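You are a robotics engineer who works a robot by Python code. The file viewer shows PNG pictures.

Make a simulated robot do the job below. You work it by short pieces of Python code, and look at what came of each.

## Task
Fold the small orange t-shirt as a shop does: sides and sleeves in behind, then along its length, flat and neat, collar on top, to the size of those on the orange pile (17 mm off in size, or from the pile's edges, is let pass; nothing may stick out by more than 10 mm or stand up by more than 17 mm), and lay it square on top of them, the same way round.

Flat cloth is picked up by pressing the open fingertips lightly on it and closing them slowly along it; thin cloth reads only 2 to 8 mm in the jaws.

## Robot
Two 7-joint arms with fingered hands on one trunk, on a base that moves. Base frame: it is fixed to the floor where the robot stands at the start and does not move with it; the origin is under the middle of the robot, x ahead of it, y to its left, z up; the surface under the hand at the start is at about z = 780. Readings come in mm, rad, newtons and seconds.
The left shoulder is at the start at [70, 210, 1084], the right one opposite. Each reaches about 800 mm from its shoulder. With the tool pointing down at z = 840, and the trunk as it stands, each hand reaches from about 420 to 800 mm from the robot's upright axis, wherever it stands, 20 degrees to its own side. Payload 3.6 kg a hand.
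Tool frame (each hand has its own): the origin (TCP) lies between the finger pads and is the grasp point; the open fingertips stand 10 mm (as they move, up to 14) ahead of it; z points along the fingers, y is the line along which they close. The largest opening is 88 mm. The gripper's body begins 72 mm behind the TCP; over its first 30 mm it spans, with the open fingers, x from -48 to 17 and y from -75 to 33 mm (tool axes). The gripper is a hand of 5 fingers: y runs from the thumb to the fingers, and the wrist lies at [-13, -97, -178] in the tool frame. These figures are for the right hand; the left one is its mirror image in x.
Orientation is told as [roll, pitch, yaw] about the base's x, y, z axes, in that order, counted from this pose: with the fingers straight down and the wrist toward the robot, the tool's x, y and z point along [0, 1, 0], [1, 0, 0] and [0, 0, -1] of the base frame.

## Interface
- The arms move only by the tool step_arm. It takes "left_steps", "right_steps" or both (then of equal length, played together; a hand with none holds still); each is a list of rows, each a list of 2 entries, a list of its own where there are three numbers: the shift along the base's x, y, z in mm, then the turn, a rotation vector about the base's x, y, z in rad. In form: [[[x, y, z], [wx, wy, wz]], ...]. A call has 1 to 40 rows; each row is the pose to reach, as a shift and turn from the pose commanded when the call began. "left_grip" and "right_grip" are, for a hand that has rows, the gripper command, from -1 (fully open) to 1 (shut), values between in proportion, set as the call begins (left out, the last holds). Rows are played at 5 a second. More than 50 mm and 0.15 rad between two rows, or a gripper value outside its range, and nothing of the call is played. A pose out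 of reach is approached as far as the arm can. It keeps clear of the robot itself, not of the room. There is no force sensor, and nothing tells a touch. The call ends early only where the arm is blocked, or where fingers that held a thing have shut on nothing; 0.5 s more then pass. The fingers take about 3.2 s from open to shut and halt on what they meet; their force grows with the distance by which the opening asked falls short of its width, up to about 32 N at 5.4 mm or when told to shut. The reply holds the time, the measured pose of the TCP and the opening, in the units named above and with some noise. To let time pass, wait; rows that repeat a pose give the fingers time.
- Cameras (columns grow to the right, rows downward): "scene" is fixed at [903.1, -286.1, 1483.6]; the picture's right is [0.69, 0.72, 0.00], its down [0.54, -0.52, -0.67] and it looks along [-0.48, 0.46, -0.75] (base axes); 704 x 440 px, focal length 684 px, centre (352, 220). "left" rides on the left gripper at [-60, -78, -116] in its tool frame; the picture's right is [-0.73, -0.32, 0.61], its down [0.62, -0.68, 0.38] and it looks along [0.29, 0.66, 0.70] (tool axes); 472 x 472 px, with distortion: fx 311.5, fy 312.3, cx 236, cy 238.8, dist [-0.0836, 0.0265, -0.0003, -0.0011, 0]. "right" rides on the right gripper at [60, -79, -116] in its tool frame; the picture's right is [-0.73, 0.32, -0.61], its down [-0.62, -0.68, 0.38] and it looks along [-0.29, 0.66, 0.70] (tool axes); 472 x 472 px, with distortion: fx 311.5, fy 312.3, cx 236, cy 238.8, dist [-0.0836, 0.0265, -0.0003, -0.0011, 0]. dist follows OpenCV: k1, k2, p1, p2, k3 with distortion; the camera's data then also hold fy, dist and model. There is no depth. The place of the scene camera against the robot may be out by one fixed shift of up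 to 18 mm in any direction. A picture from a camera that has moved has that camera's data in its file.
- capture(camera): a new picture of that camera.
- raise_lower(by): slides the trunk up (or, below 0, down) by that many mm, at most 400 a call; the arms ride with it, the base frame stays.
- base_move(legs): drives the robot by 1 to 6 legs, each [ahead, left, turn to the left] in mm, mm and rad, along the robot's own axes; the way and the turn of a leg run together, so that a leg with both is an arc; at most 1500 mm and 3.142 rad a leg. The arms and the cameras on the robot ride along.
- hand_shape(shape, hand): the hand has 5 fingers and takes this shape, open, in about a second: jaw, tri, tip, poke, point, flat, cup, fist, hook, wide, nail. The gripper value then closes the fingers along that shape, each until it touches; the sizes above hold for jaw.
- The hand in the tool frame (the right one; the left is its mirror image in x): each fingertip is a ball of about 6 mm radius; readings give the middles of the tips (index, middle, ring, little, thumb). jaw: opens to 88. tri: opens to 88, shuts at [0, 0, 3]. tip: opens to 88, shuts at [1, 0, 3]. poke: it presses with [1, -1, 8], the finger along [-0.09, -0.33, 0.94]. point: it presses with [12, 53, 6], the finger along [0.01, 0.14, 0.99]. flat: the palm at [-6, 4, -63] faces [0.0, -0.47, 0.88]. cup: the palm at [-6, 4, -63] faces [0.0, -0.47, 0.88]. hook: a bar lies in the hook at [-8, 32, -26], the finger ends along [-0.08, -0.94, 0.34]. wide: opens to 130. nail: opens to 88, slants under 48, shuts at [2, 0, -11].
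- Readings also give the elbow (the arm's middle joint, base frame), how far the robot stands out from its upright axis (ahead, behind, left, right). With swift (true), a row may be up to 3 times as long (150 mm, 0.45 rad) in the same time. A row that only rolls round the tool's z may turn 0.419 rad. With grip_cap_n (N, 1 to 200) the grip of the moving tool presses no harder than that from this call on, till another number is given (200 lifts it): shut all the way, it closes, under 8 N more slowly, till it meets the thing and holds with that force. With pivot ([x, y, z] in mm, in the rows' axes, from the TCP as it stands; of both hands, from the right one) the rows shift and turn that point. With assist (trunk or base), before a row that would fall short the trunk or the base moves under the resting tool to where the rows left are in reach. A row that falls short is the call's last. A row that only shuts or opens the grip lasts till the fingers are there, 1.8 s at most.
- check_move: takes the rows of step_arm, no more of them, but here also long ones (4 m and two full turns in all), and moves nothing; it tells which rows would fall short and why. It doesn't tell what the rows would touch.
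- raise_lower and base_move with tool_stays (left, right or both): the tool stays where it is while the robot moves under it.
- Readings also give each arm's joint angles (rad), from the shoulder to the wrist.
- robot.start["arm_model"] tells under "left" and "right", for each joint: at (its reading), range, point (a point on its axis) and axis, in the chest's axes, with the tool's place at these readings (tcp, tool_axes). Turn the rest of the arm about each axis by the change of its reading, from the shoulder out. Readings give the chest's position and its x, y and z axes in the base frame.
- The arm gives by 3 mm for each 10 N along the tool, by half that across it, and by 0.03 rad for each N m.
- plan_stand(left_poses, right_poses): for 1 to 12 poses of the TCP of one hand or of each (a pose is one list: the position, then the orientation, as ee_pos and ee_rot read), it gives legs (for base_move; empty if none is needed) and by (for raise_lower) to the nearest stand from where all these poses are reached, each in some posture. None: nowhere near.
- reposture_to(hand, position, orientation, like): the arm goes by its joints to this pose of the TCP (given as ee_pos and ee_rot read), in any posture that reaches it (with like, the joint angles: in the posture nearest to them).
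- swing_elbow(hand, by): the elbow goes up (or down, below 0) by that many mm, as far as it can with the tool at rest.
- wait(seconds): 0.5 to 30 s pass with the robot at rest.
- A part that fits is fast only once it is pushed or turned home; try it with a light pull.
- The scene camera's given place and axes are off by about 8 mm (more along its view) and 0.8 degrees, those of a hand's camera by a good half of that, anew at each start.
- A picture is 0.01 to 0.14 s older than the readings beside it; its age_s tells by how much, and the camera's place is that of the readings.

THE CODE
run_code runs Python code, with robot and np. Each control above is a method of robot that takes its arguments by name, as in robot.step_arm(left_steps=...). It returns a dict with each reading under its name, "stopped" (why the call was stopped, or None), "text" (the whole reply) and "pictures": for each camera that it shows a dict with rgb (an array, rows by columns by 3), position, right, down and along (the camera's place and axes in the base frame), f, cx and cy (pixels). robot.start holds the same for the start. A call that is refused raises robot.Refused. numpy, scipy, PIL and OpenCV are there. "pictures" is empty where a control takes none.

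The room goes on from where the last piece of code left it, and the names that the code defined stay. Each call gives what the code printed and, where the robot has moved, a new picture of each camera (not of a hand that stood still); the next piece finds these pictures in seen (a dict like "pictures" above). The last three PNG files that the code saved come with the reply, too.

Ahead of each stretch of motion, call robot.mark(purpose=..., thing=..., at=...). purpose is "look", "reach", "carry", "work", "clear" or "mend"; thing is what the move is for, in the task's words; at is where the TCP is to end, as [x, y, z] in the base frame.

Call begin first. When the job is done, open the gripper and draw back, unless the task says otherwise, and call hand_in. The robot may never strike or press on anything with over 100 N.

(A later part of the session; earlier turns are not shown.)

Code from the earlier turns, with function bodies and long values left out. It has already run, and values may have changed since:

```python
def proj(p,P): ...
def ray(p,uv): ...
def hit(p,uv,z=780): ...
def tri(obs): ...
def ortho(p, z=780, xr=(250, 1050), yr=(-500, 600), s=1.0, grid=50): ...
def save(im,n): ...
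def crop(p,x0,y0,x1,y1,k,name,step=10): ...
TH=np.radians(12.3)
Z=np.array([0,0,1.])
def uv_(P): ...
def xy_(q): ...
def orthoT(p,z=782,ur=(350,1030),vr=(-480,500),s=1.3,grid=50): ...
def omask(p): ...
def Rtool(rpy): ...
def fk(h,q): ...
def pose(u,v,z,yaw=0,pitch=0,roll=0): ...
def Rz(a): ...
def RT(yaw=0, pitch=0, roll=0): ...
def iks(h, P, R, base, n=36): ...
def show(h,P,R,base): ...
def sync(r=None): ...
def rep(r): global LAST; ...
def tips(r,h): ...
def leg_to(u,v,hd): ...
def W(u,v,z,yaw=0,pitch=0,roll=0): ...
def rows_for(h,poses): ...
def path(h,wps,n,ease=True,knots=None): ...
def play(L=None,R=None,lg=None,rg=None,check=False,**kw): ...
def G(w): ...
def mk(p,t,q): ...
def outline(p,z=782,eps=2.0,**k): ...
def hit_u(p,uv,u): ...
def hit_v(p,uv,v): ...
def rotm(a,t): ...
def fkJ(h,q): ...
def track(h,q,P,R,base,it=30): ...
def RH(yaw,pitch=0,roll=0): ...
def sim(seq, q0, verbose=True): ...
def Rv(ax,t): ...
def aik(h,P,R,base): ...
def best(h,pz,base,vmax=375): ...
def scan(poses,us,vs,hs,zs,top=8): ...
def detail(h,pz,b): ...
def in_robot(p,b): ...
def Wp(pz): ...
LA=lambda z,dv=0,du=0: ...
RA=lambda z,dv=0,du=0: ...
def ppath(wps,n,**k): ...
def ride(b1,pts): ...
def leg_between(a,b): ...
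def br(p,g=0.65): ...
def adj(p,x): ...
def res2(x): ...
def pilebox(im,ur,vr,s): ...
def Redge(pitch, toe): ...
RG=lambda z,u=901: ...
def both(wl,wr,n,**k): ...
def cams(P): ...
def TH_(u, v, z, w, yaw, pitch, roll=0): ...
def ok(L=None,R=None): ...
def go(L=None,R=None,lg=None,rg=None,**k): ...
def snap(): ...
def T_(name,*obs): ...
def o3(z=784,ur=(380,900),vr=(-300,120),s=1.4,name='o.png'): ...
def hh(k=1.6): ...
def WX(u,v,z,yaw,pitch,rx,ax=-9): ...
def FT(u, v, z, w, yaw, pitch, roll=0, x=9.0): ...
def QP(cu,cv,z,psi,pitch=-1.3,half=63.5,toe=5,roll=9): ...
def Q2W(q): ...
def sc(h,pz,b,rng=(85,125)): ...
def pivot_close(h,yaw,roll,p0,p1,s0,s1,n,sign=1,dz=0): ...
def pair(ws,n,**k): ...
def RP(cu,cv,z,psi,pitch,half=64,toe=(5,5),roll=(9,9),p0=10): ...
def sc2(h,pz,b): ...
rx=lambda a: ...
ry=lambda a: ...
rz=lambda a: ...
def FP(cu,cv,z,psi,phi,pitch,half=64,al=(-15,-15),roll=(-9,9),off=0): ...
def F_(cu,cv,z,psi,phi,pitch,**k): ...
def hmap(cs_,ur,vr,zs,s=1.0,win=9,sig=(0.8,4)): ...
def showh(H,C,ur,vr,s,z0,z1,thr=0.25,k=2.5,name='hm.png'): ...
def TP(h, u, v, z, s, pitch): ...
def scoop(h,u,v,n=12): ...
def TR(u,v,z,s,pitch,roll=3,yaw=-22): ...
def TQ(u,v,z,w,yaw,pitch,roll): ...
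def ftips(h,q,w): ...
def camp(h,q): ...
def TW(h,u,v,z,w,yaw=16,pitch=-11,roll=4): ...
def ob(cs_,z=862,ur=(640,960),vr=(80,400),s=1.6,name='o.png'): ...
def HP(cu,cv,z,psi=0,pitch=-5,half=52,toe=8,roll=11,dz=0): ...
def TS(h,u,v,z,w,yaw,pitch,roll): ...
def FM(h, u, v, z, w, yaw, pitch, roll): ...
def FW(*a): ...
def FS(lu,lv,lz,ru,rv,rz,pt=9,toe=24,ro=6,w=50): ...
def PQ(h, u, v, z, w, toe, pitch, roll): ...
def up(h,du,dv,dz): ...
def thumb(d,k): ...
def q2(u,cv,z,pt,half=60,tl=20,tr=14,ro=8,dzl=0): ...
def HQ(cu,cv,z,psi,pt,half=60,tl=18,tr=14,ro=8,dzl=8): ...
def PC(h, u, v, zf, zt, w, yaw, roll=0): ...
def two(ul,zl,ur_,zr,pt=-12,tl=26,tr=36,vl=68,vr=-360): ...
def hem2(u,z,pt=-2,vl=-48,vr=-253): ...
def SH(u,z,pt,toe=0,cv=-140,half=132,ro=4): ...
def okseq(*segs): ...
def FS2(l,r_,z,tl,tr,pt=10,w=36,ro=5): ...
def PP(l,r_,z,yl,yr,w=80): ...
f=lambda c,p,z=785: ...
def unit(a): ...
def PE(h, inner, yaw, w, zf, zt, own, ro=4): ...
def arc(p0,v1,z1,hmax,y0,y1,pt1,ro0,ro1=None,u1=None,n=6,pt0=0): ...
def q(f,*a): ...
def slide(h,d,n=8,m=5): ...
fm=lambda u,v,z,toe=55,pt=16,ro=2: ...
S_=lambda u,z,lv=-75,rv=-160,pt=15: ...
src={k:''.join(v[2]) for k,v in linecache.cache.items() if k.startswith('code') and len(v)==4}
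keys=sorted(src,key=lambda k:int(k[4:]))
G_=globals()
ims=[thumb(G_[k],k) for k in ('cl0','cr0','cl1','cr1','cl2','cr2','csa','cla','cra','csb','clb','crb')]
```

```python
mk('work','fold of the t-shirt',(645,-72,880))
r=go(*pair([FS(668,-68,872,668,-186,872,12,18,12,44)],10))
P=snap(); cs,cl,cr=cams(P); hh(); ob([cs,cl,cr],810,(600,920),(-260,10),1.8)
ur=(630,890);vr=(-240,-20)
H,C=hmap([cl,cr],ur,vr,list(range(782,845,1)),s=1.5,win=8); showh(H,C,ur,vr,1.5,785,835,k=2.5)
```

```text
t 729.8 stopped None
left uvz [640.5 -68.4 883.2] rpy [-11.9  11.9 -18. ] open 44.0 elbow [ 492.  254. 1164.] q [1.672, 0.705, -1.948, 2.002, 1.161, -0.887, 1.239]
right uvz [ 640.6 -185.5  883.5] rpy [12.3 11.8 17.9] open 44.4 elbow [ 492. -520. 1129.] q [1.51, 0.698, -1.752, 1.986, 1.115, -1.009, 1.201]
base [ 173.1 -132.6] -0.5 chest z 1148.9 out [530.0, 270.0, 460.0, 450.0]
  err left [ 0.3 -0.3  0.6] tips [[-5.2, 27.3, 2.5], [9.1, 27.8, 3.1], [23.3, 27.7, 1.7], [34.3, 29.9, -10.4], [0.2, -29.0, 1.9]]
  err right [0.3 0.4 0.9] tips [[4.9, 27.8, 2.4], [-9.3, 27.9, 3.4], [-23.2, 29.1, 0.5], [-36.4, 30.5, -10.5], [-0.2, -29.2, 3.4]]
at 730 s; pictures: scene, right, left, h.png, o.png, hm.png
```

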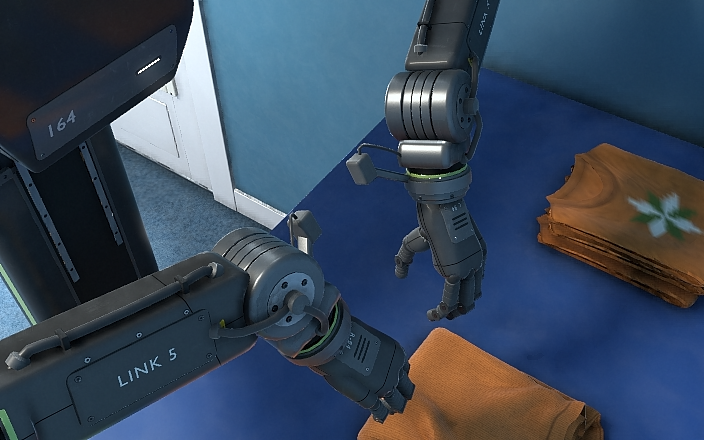

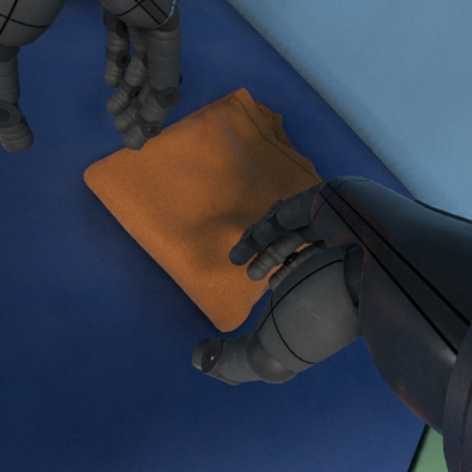

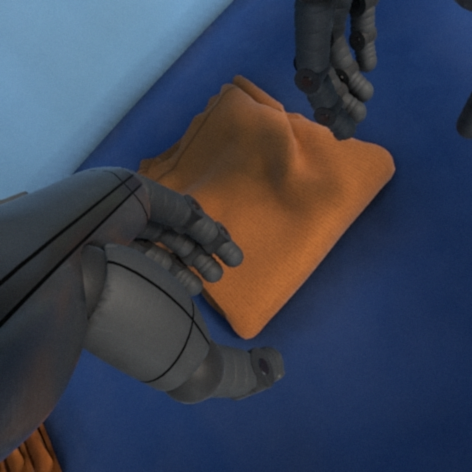

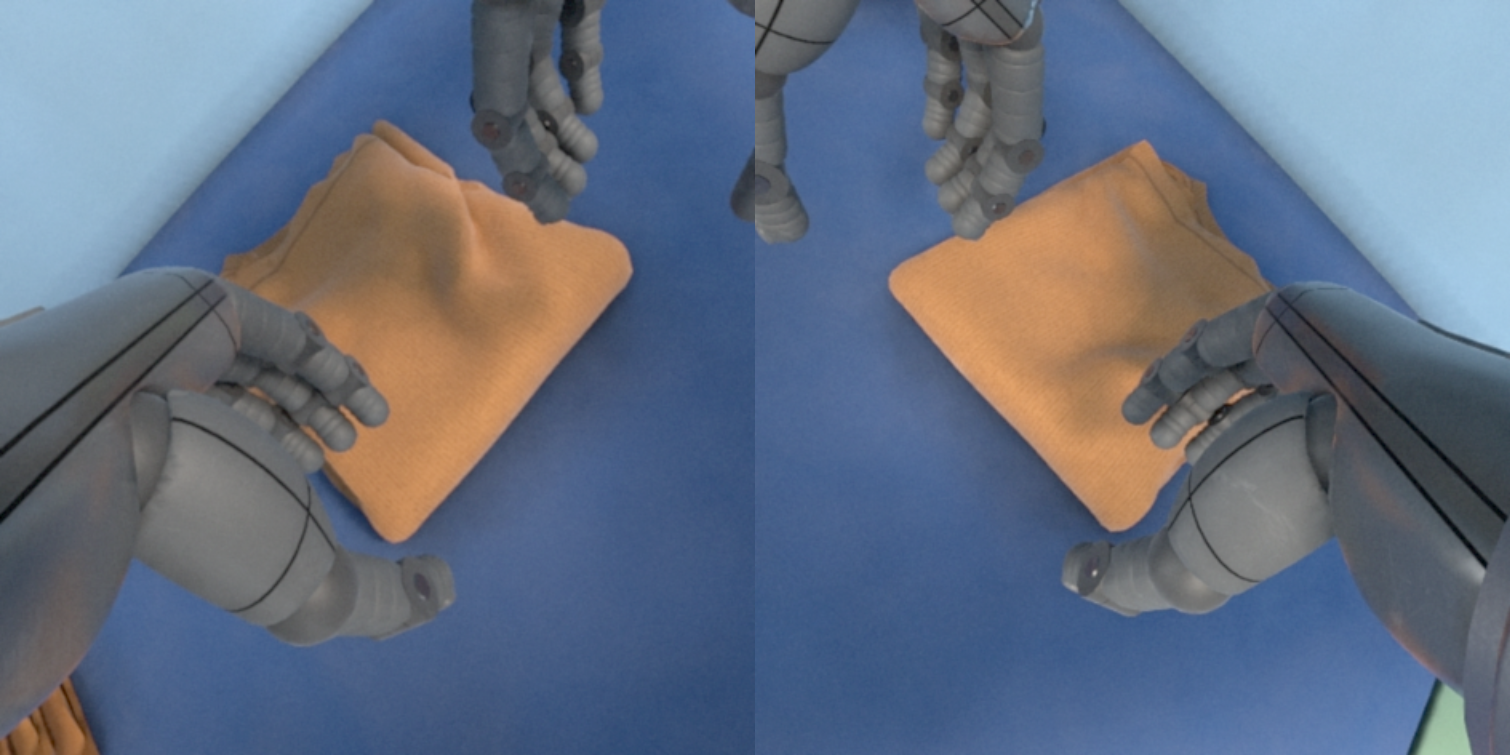

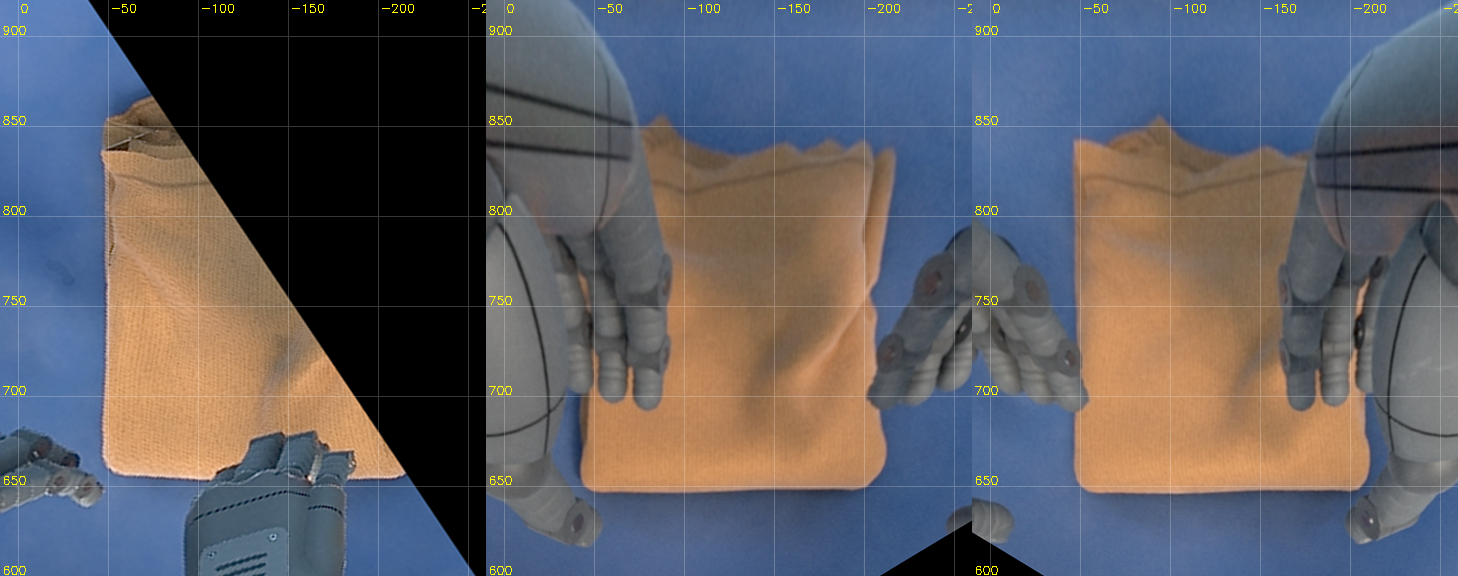

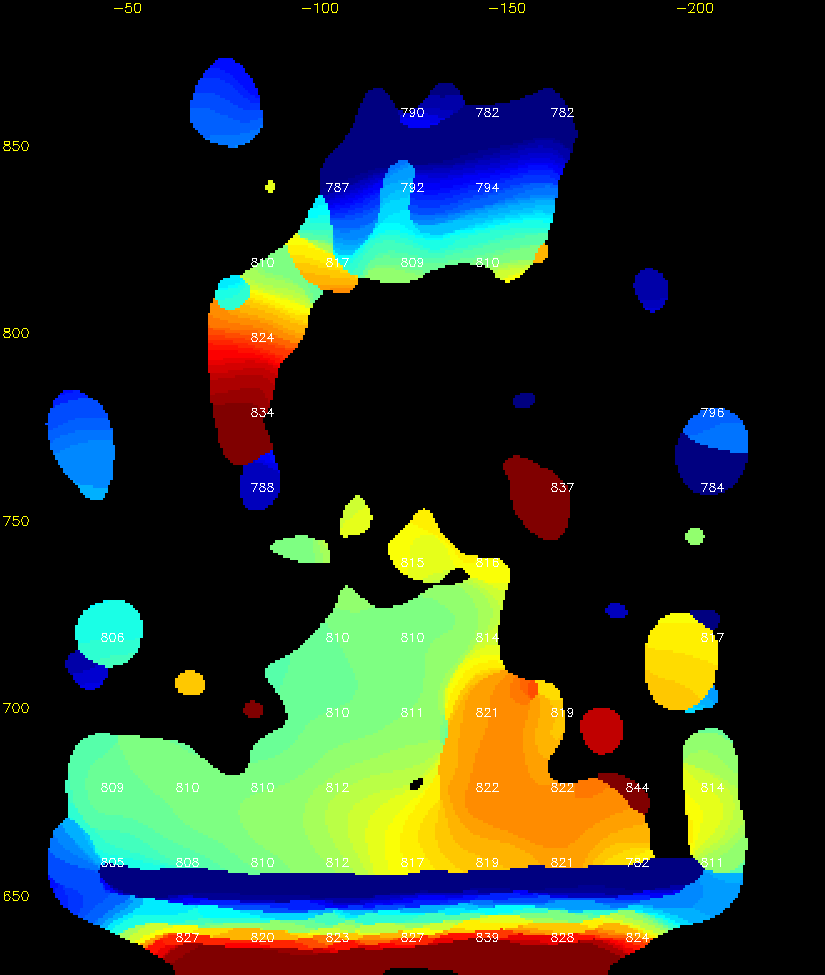

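```python
F2=lambda z: FS(668,-72,z,668,-174,z,12,20,10,44)
r=go(*pair([F2(830),F2(795)],9)); print(tips(r,'left').round(1),tips(r,'right').round(1))
r=go(*pair([F2(830),FS(700,-68,875,700,-186,875,12,18,12,44)],8))
P=snap(); cs,cl,cr=cams(P); hh()
H,C=hmap([cl,cr],ur,vr,list(range(782,845,1)),s=1.5,win=8); showh(H,C,ur,vr,1.5,785,835,k=2.5)
```

```text
t 732.2 stopped None
left uvz [640.1 -71.3 806.1] rpy [-10.   11.9 -20. ] open 44.0 elbow [ 504.  236. 1124.] q [1.532, 0.632, -2.019, 1.897, 0.983, -0.798, 1.272]
right uvz [ 640.1 -173.8  806.6] rpy [10.2 11.9 19.8] open 44.5 elbow [ 501. -496. 1089.] q [1.382, 0.606, -1.829, 1.871, 0.949, -0.925, 1.216]
base [ 173.1 -132.6] -0.5 chest z 1146.6 out [530.0, 270.0, 440.0, 430.0]
  err left [-0.  -0.   0.8] tips [[-5.2, 27.3, 2.5], [9.1, 27.8, 3.1], [23.3, 27.7, 1.7], [34.3, 29.9, -10.4], [0.2, -29.0, 1.9]]
  err right [-0.1  0.9  1.3] tips [[4.9, 27.8, 2.4], [-8.8, 28.2, 3.1], [-23.2, 29.1, 0.5], [-36.4, 30.5, -10.5], [-0.2, -29.2, 3.4]]
[[663.  -85.5 798.9]
 [667.6 -72.3 795.8]
 [672.2 -58.9 794.8]
 [680.6 -48.1 804.1]
 [613.  -61.6 810.2]] [[ 663.6 -159.8  799.4]
 [ 667.9 -172.5  796.3]
 [ 673.7 -185.9  796.1]
 [ 681.7 -198.9  804.1]
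 [ 612.4 -183.4  809.3]]
t 734.9 stopped None
left uvz [672.5 -68.4 885.8] rpy [-11.9  12.3 -18.2] open 43.5 elbow [ 499.  243. 1163.] q [1.667, 0.663, -1.925, 1.866, 1.262, -0.867, 1.11]
right uvz [ 672.1 -185.5  886.6] rpy [12.  12.1 18. ] open 44.0 elbow [ 499. -508. 1130.] q [1.518, 0.653, -1.737, 1.852, 1.197, -0.991, 1.091]
base [ 173.1 -132.6] -0.5 chest z 1148.7 out [570.0, 270.0, 450.0, 440.0]
  err left [ 0.2 -0.3  0.2] tips [[-5.2, 27.3, 2.5], [9.1, 27.2, 4.1], [23.2, 28.3, 0.1], [34.3, 29.9, -10.4], [0.2, -29.0, 1.9]]
  err right [-0.1  0.4  1. ] tips [[4.9, 26.5, 3.0], [-8.8, 28.2, 3.1], [-23.2, 29.1, 0.5], [-36.4, 30.5, -10.5], [-0.2, -29.2, 3.4]]
at 735 s; pictures: scene, right, left, h.png, hm.png
```

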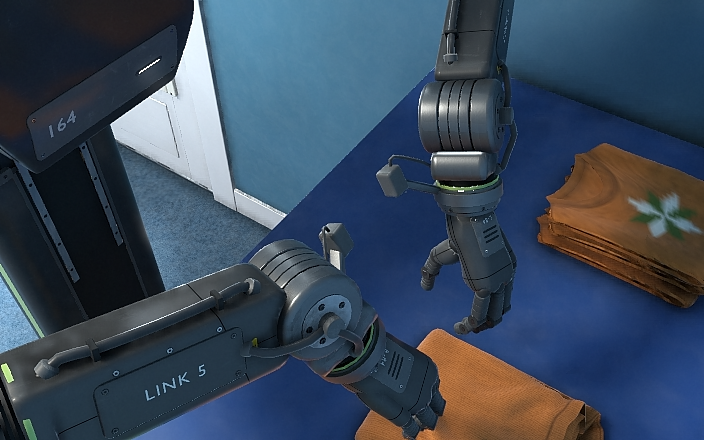

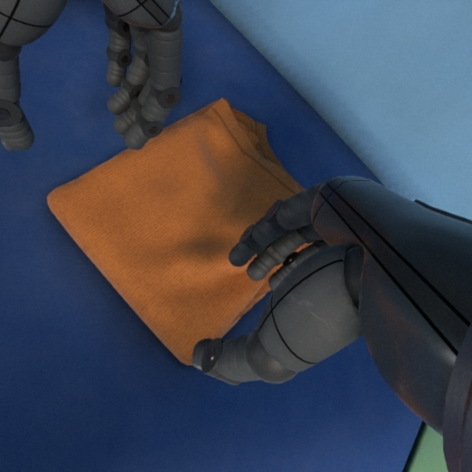

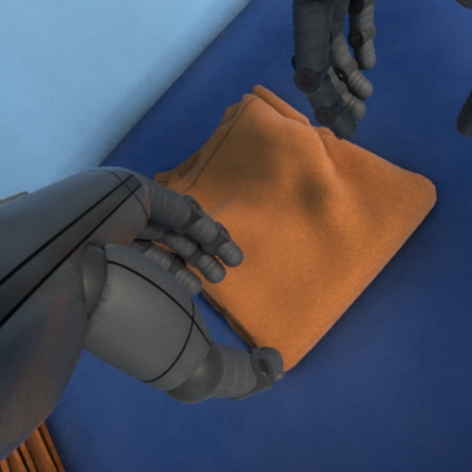

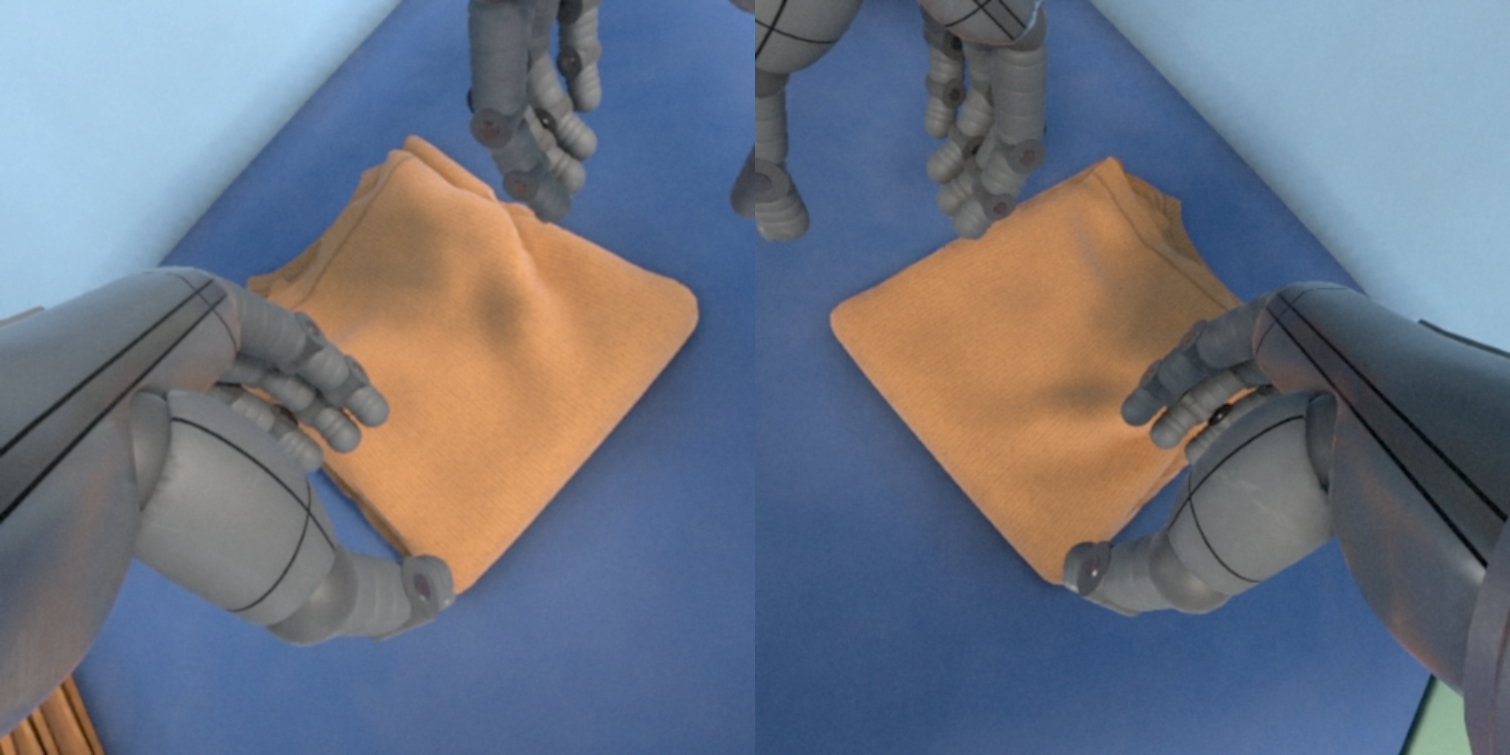

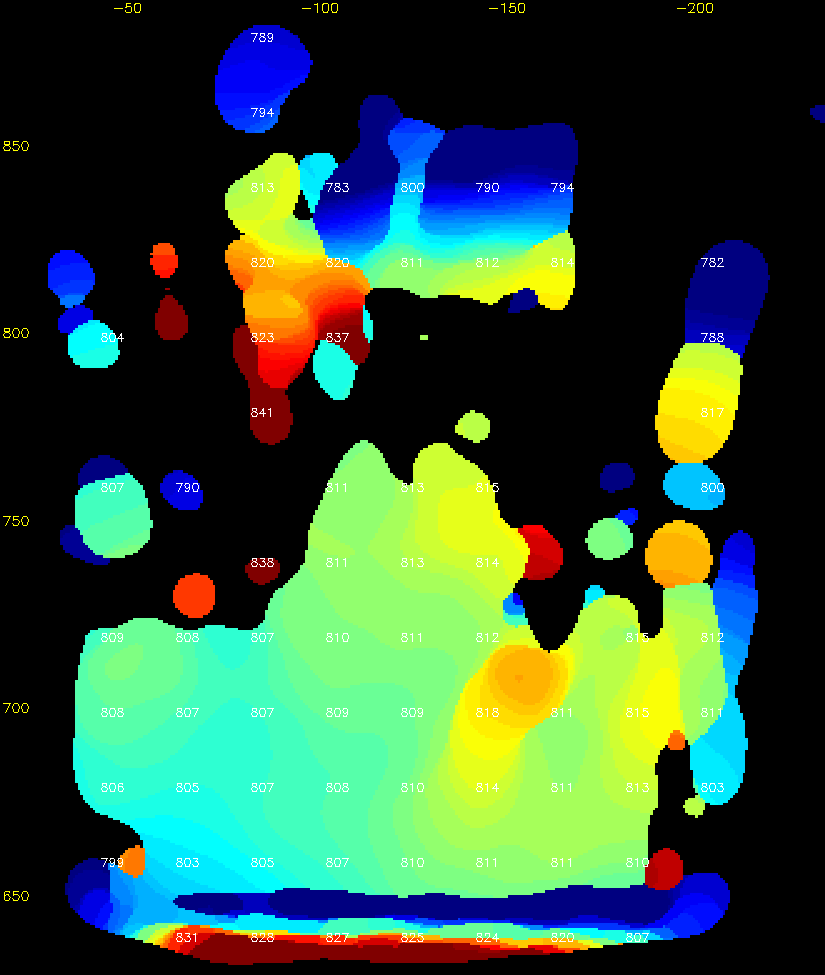

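```python
def PA(u,z,lv=-62,rv=-186,w=62,dz=1,toe=6,ro=9): return [PC('left',u,lv,z+dz,z,w,-toe,-ro),PC('right',u,rv,z+dz,z,w,toe,ro)]
mk('work','side folds of the t-shirt',(740,-62,798))
r=go(*pair([PA(738,838),PA(740,794)],10),lg=G(62),rg=G(62)); print(tips(r,'left').round(1),tips(r,'right').round(1))
mk('reach','collar end of the t-shirt',(845,-65,800))
r=go(*pair([PA(742,835),PA(800,868,dz=-10)],9))
P=snap(); cs,cl,cr=cams(P); hh(); ob([cs,cl,cr],800,(700,920),(-250,-10),2.2)
H,C=hmap([cl,cr],ur,vr,list(range(782,845,1)),s=1.5,win=8); showh(H,C,ur,vr,1.5,785,835,k=2.5)
```

```text
t 737.5 stopped None
left uvz [739.9 -62.  798.6] rpy [-8.8 -0.8 -6.2] open 60.2 elbow [ 512.  216. 1101.] q [1.433, 0.557, -1.953, 1.649, 0.675, -0.789, 1.534]
right uvz [ 739.5 -185.8  799.4] rpy [ 9.  -0.9  6. ] open 62.2 elbow [ 507. -476. 1074.] q [1.319, 0.532, -1.794, 1.63, 0.653, -0.874, 1.452]
base [ 173.1 -132.6] -0.5 chest z 1149.0 out [630.0, 270.0, 420.0, 410.0]
  err left [-0.1 -0.5  1.4] tips [[-5.1, 36.8, 2.7], [8.9, 36.9, 3.4], [23.1, 36.8, -0.3], [35.3, 38.9, -11.8], [0.2, -35.9, 2.5]]
  err right [-0.5  0.6  2.2] tips [[5.1, 37.0, 3.2], [-9.0, 36.7, 2.9], [-23.3, 36.8, 0.2], [-34.7, 35.5, -10.0], [0.8, -37.0, 3.2]]
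[[775.9 -71.5 797.2]
 [777.5 -57.8 794.4]
 [779.  -43.3 795.9]
 [782.4 -29.8 805.4]
 [704.2 -58.3 795.6]] [[ 775.7 -176.4  797.6]
 [ 776.9 -190.4  795.7]
 [ 778.5 -204.8  796.1]
 [ 778.5 -217.8  804.4]
 [ 702.6 -188.4  795.8]]
t 739.8 stopped None
left uvz [800.6 -61.7 865.3] rpy [-8.9  7.7 -6.3] open 60.7 elbow [ 530.  182. 1141.] q [1.571, 0.442, -1.894, 1.335, 1.288, -0.819, 1.025]
right uvz [ 800.4 -185.9  866. ] rpy [8.9 7.8 6. ] open 62.4 elbow [ 530. -440. 1114.] q [1.463, 0.408, -1.714, 1.306, 1.182, -0.93, 1.009]
base [ 173.1 -132.6] -0.5 chest z 1149.8 out [700.0, 270.0, 390.0, 380.0]
  err left [ 0.2 -0.1 -0.3] tips [[-5.1, 36.8, 2.7], [10.2, 37.1, 3.7], [23.1, 36.8, -0.3], [35.3, 38.9, -11.8], [0.5, -37.9, 2.3]]
  err right [-0.   0.5  0.4] tips [[5.1, 37.0, 3.2], [-9.0, 36.7, 2.9], [-23.3, 36.8, 0.2], [-34.7, 35.5, -10.0], [0.8, -37.0, 3.2]]
at 740 s; pictures: scene, right, left, h.png, o.png, hm.png
```

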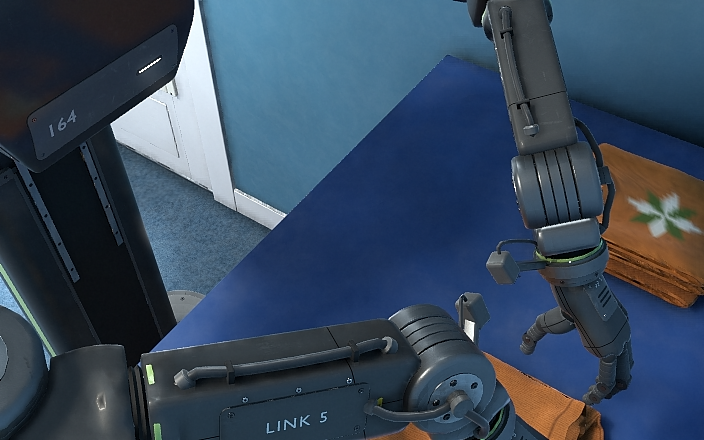

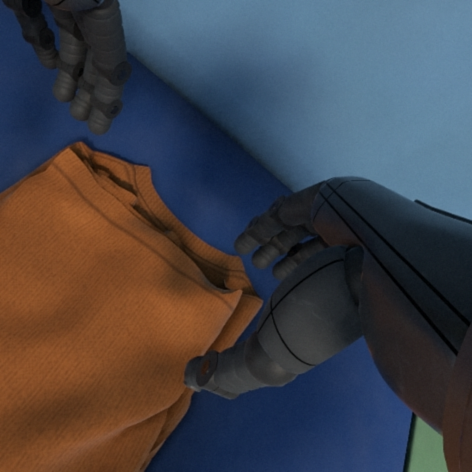

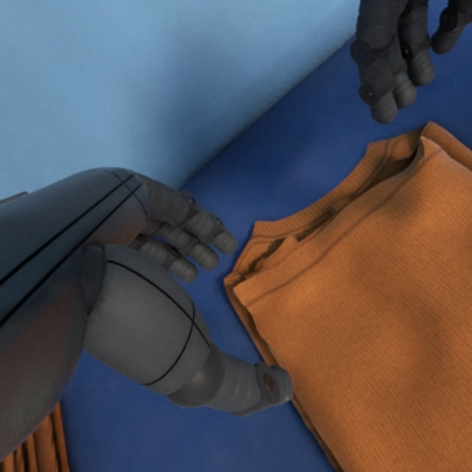

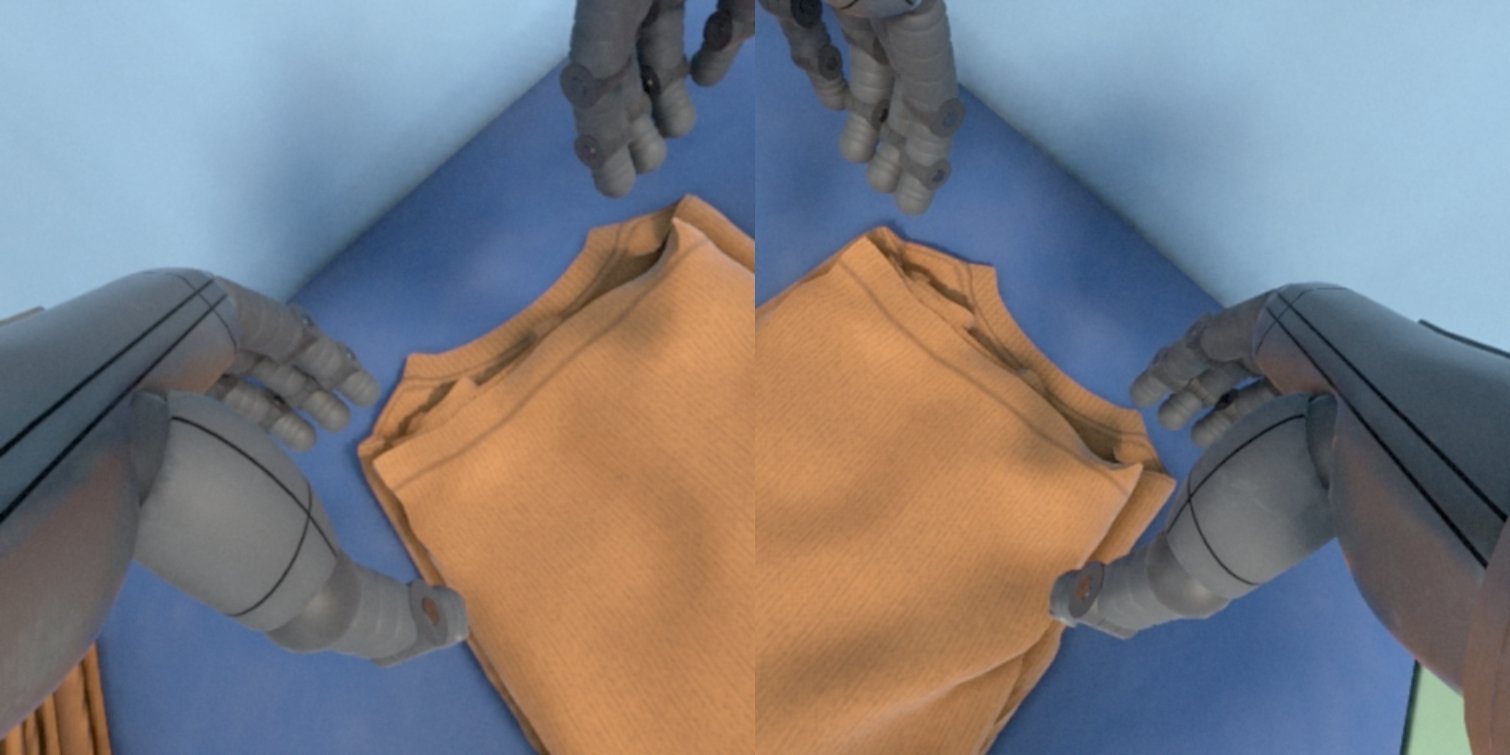

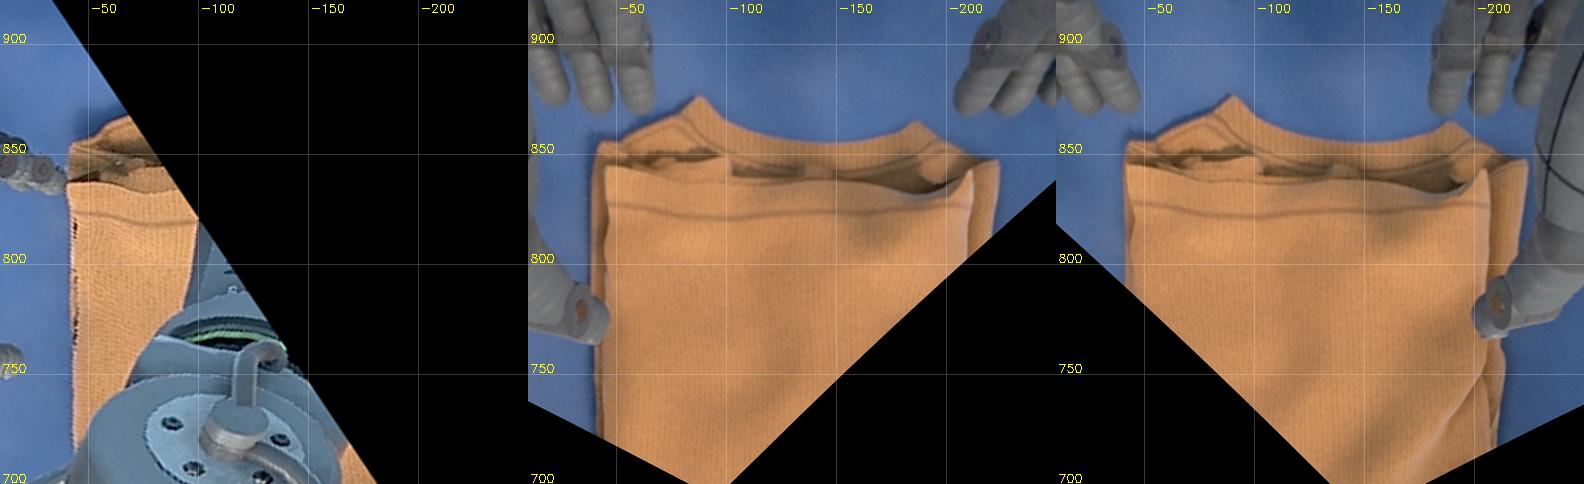

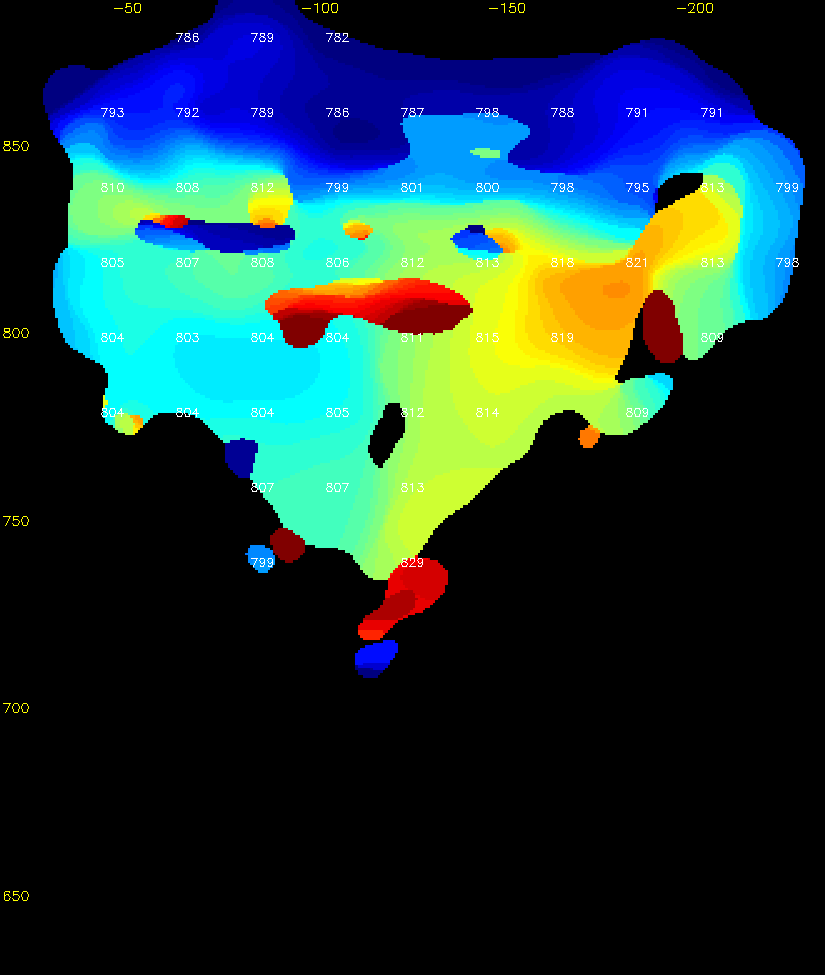

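```python
T_('L tip',(cl,(255,222)),(cr,(149.5,166)))
T_('R tip',(cl,(368.5,143)),(cr,(241,256)))
T_('L sh corner',(cl,(224,280)),(cr,(80,142)))
T_('R sh corner',(cl,(431,122)),(cr,(263,301)))
T_('L hem corner',(cl,(233,287)),(cr,(69,148)))
T_('R hem corner',(cl,(421,137)),(cr,(242,290)))
def TH2(h,u,v,z,s,pitch,toe=6,ro=6):
    k=1 if h=='right' else -1; Rm=RT(k*toe,pitch,k*ro); return (xy_(np.array([u,v,z])-Rm@np.array([0,-s,2.8])),Rz(TH)@Rm)
def scoop2(h,u,v,s0=37.2,n=14):
    out=[]
    for i in range(n):
        s=max(7.0,s0-2.75*i); S=2*s
        zt=np.interp(S,[24,40,74],[793,796,797]); zf=np.interp(S,[22,30],[786,785.6])
        out.append(TH2(h,u,v,zt,s,min(22,np.degrees(np.arcsin(min(0.9,(zt-zf)/S))))))
    return out
SL=scoop2('left',816,-58); SR=scoop2('right',811,-193)
A=[[(SL[0][0]+Z*35,SL[0][1]),(SR[0][0]+Z*35,SR[0][1])],[SL[0],SR[0]]]
L,R=pair(A,10); print(ok(L+SL[1:],R+SR[1:]),uv_(SL[-1][0]),uv_(SR[-1][0]))
```

```text
L tip [886.4 -86.6 786.6] [[-0.5, -0.6], [-0.5, 0.6]]
R tip [ 875.1 -192.8  786. ] [[-0.5, -0.6], [-0.4, 0.5]]
L sh corner [856.  -42.4 797.7] [[-0.2, -0.3], [-0.2, 0.3]]
R sh corner [ 847.2 -224.1  798.9] [[-0.6, -0.7], [-0.5, 0.6]]
L hem corner [838.  -49.5 813.1] [[-0.1, -0.1], [-0.1, 0.1]]
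R hem corner [ 833.  -199.9  818.3] [[-0.6, -0.7], [-0.5, 0.6]]
True [823.52276386 -58.49638248 792.95964685] [ 818.52276386 -192.50361752  792.95964685]
at 740 s; pictures: scene
```

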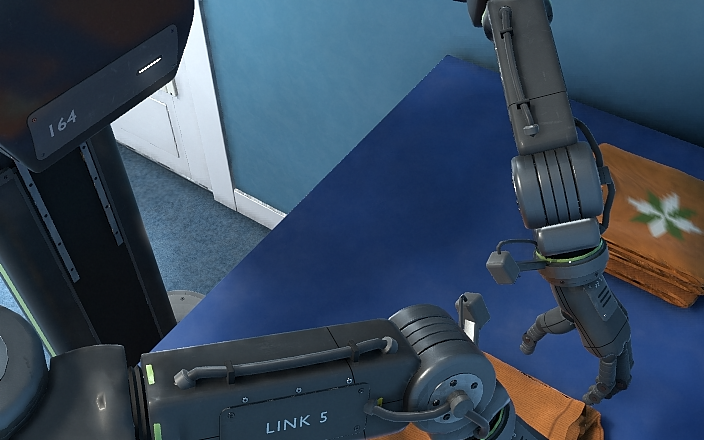

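```python
SL=scoop2('left',815,-61); SR=scoop2('right',811,-191)
A=[[(SL[0][0]+Z*35,SL[0][1]),(SR[0][0]+Z*35,SR[0][1])],[SL[0],SR[0]]]
L,R=pair(A,10)
if ok(L+SL[1:],R+SR[1:]):
    r=go(L,R); print(tips(r,'left').round(1),tips(r,'right').round(1))
    P=snap(); cs,cl,cr=cams(P); hh()
```

```text
t 742.3 stopped None
left uvz [854.1 -65.  796.1] rpy [-5.8  8.5 -6. ] open 60.2 elbow [ 541.  101. 1083.] q [1.381, 0.173, -1.852, 0.75, 1.447, -0.747, 0.654]
right uvz [ 848.7 -186.7  796.4] rpy [6.3 8.4 5.8] open 62.2 elbow [ 537. -366. 1071.] q [1.326, 0.162, -1.703, 0.77, 1.29, -0.808, 0.691]
base [ 173.1 -132.6] -0.5 chest z 1148.5 out [750.0, 270.0, 310.0, 300.0]
  err left [ 2.  -0.4  2. ] tips [[-5.1, 36.8, 2.7], [10.5, 36.5, 2.9], [23.1, 36.8, -0.3], [35.3, 38.9, -11.8], [0.5, -37.9, 2.3]]
  err right [0.7 0.7 2.3] tips [[5.1, 37.0, 3.2], [-9.0, 36.7, 2.9], [-23.3, 36.8, 0.2], [-34.7, 35.5, -10.0], [0.8, -37.0, 3.2]]
[[889.4 -74.1 788.5]
 [890.4 -58.6 786.8]
 [892.4 -45.9 788.7]
 [897.3 -33.1 798.5]
 [816.5 -60.8 799.4]] [[ 884.2 -177.6  788.4]
 [ 885.1 -191.7  787.2]
 [ 886.9 -206.1  788.3]
 [ 888.1 -218.4  797.3]
 [ 811.7 -189.3  798.8]]
at 742 s; pictures: scene, right, left, h.png
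```

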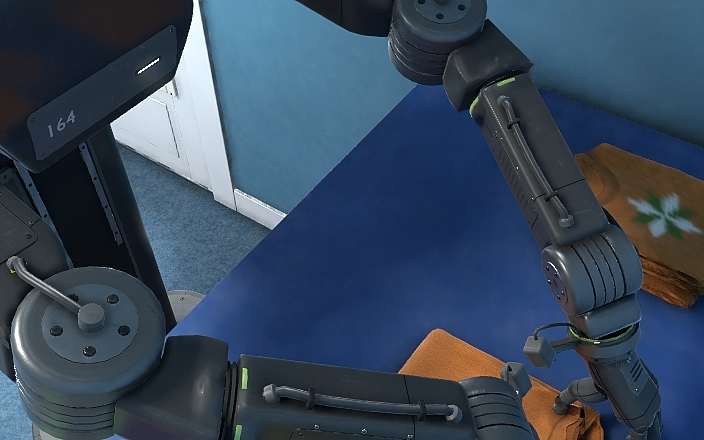

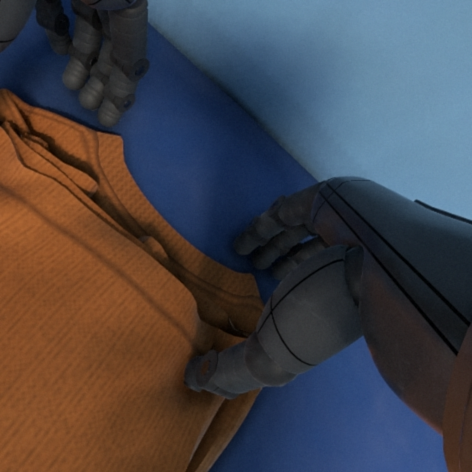

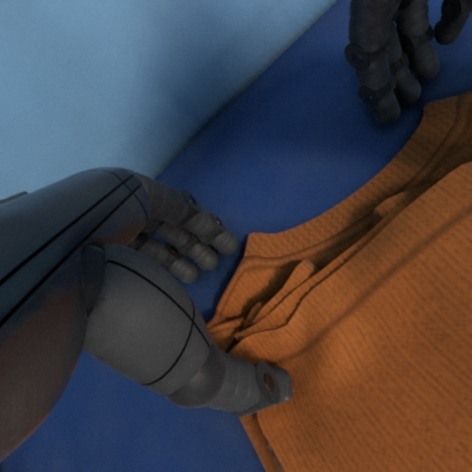

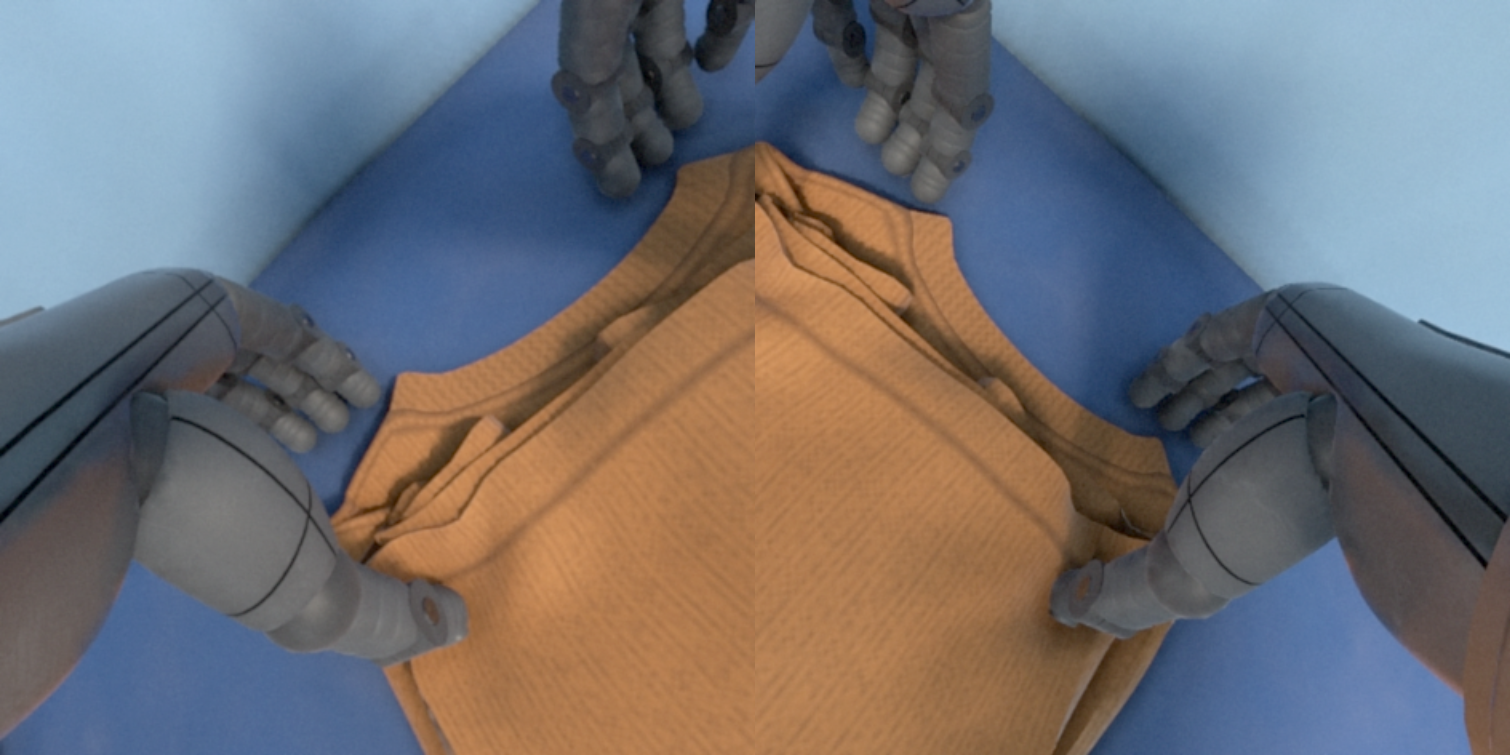

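```python
r=go(SL[1:],SR[1:],1,1); print(tips(r,'left').round(1),tips(r,'right').round(1))
P=snap(); cs,cl,cr=cams(P); hh()
```

```text
t 746.1 stopped None
left uvz [824.5 -62.2 793. ] rpy [-5.9 22.1 -6. ] open 0.0 elbow [ 541.   78. 1078.] q [1.358, 0.098, -1.766, 0.576, 1.606, -0.998, 0.452]
right uvz [ 819.2 -189.2  793.4] rpy [ 6. 22.  6.] open 6.1 elbow [ 538. -340. 1070.] q [1.318, 0.082, -1.63, 0.599, 1.452, -1.04, 0.496]
base [ 173.1 -132.6] -0.5 chest z 1148.2 out [720.0, 270.0, 280.0, 270.0]
  err left [ 2.  -0.7  0. ] tips [[-4.9, 2.6, 4.8], [9.9, 4.9, 3.6], [22.8, -1.4, -0.5], [34.7, -0.6, -9.3], [-0.6, -17.3, 4.1]]
  err right [0.7 1.3 0.4] tips [[5.3, 0.3, 2.5], [-8.7, 3.1, 3.9], [-23.4, -0.2, 0.4], [-35.8, 35.2, -9.6], [0.3, -20.7, 3.5]]
[[824.7 -67.6 788.1]
 [828.3 -53.  786.9]
 [824.9 -39.4 791.8]
 [829.8 -27.1 798.5]
 [806.9 -61.3 795.8]] [[ 818.2 -183.7  791.5]
 [ 821.1 -197.2  787.8]
 [ 820.4 -212.4  790.8]
 [ 857.6 -221.9  785.6]
 [ 798.8 -190.6  798. ]]
at 746 s; pictures: scene, right, left, h.png
```

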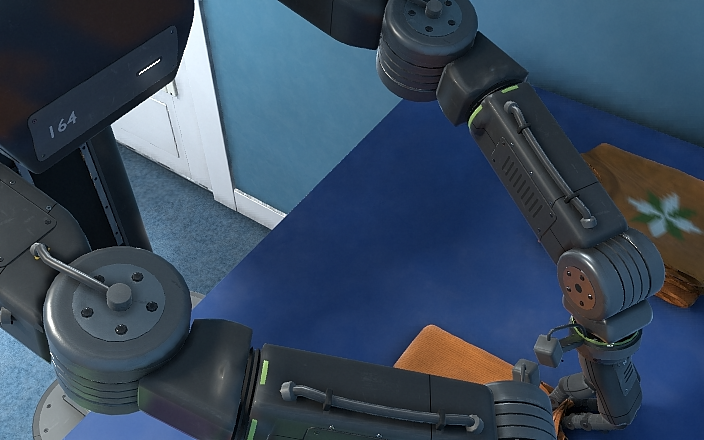

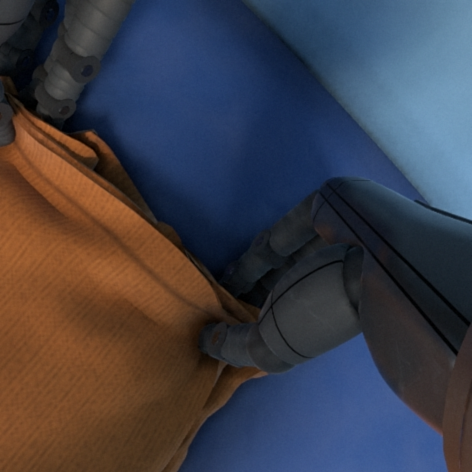

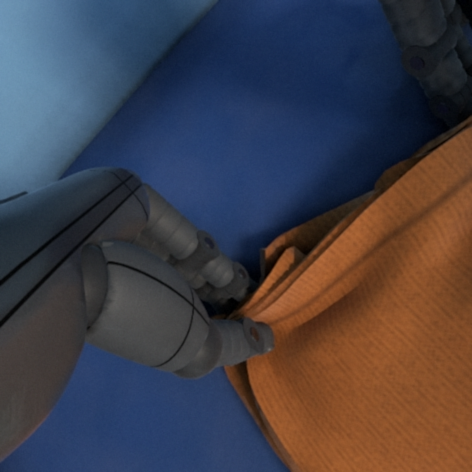

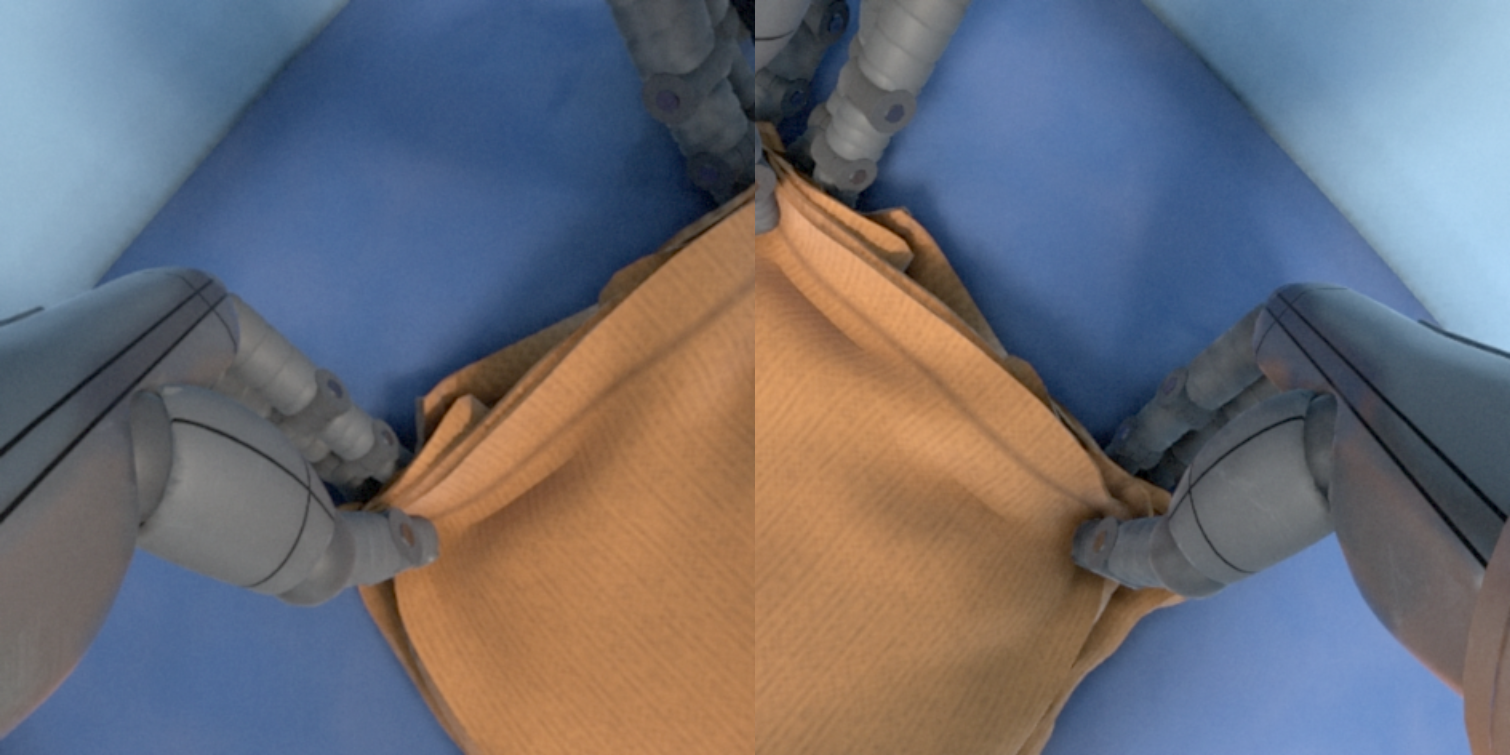

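```python
mk('carry','small orange t-shirt',(733,243,862))
r=go(path('left',[W(818,-61.5,830,-7,16,-10)],6),path('right',[W(813,-190.5,830,7,16,10)],6))
print(tips(r,'left').round(1),tips(r,'right').round(1))
P=snap(); cs,cl,cr=cams(P); hh(); crop(br(cs),380,310,640,440,5,'a.png')
```

```text
t 748.0 stopped None
left uvz [818.7 -62.2 829.5] rpy [-9.9 16.1 -7. ] open 0.0 elbow [ 540.  138. 1109.] q [1.459, 0.297, -1.826, 0.97, 1.546, -0.883, 0.684]
right uvz [ 813.1 -189.8  830.7] rpy [ 9.9 16.1  7. ] open 0.0 elbow [ 537. -403. 1092.] q [1.388, 0.283, -1.67, 0.986, 1.396, -0.963, 0.717]
base [ 173.1 -132.6] -0.5 chest z 1149.7 out [700.0, 270.0, 350.0, 340.0]
  err left [ 0.7 -0.7 -0.5] tips [[-6.4, 1.9, 4.2], [8.5, 4.4, 3.8], [22.8, -1.4, -0.5], [34.7, -0.6, -9.3], [-0.8, -12.1, 3.1]]
  err right [0.1 0.7 0.7] tips [[5.3, 0.3, 2.5], [-9.7, 0.9, 3.7], [-23.2, 0.4, 1.1], [-36.0, 30.7, -9.9], [0.8, -14.9, 3.2]]
[[818.9 -69.3 826.1]
 [822.4 -54.9 823.3]
 [819.2 -39.6 826.6]
 [823.4 -26.8 832.7]
 [806.2 -62.  830.1]] [[ 812.3 -184.2  829.1]
 [ 813.6 -198.7  825.3]
 [ 814.9 -212.4  825.7]
 [ 847.9 -222.9  825.6]
 [ 797.9 -190.3  831.9]]
at 748 s; pictures: scene, right, left, h.png, a.png
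```

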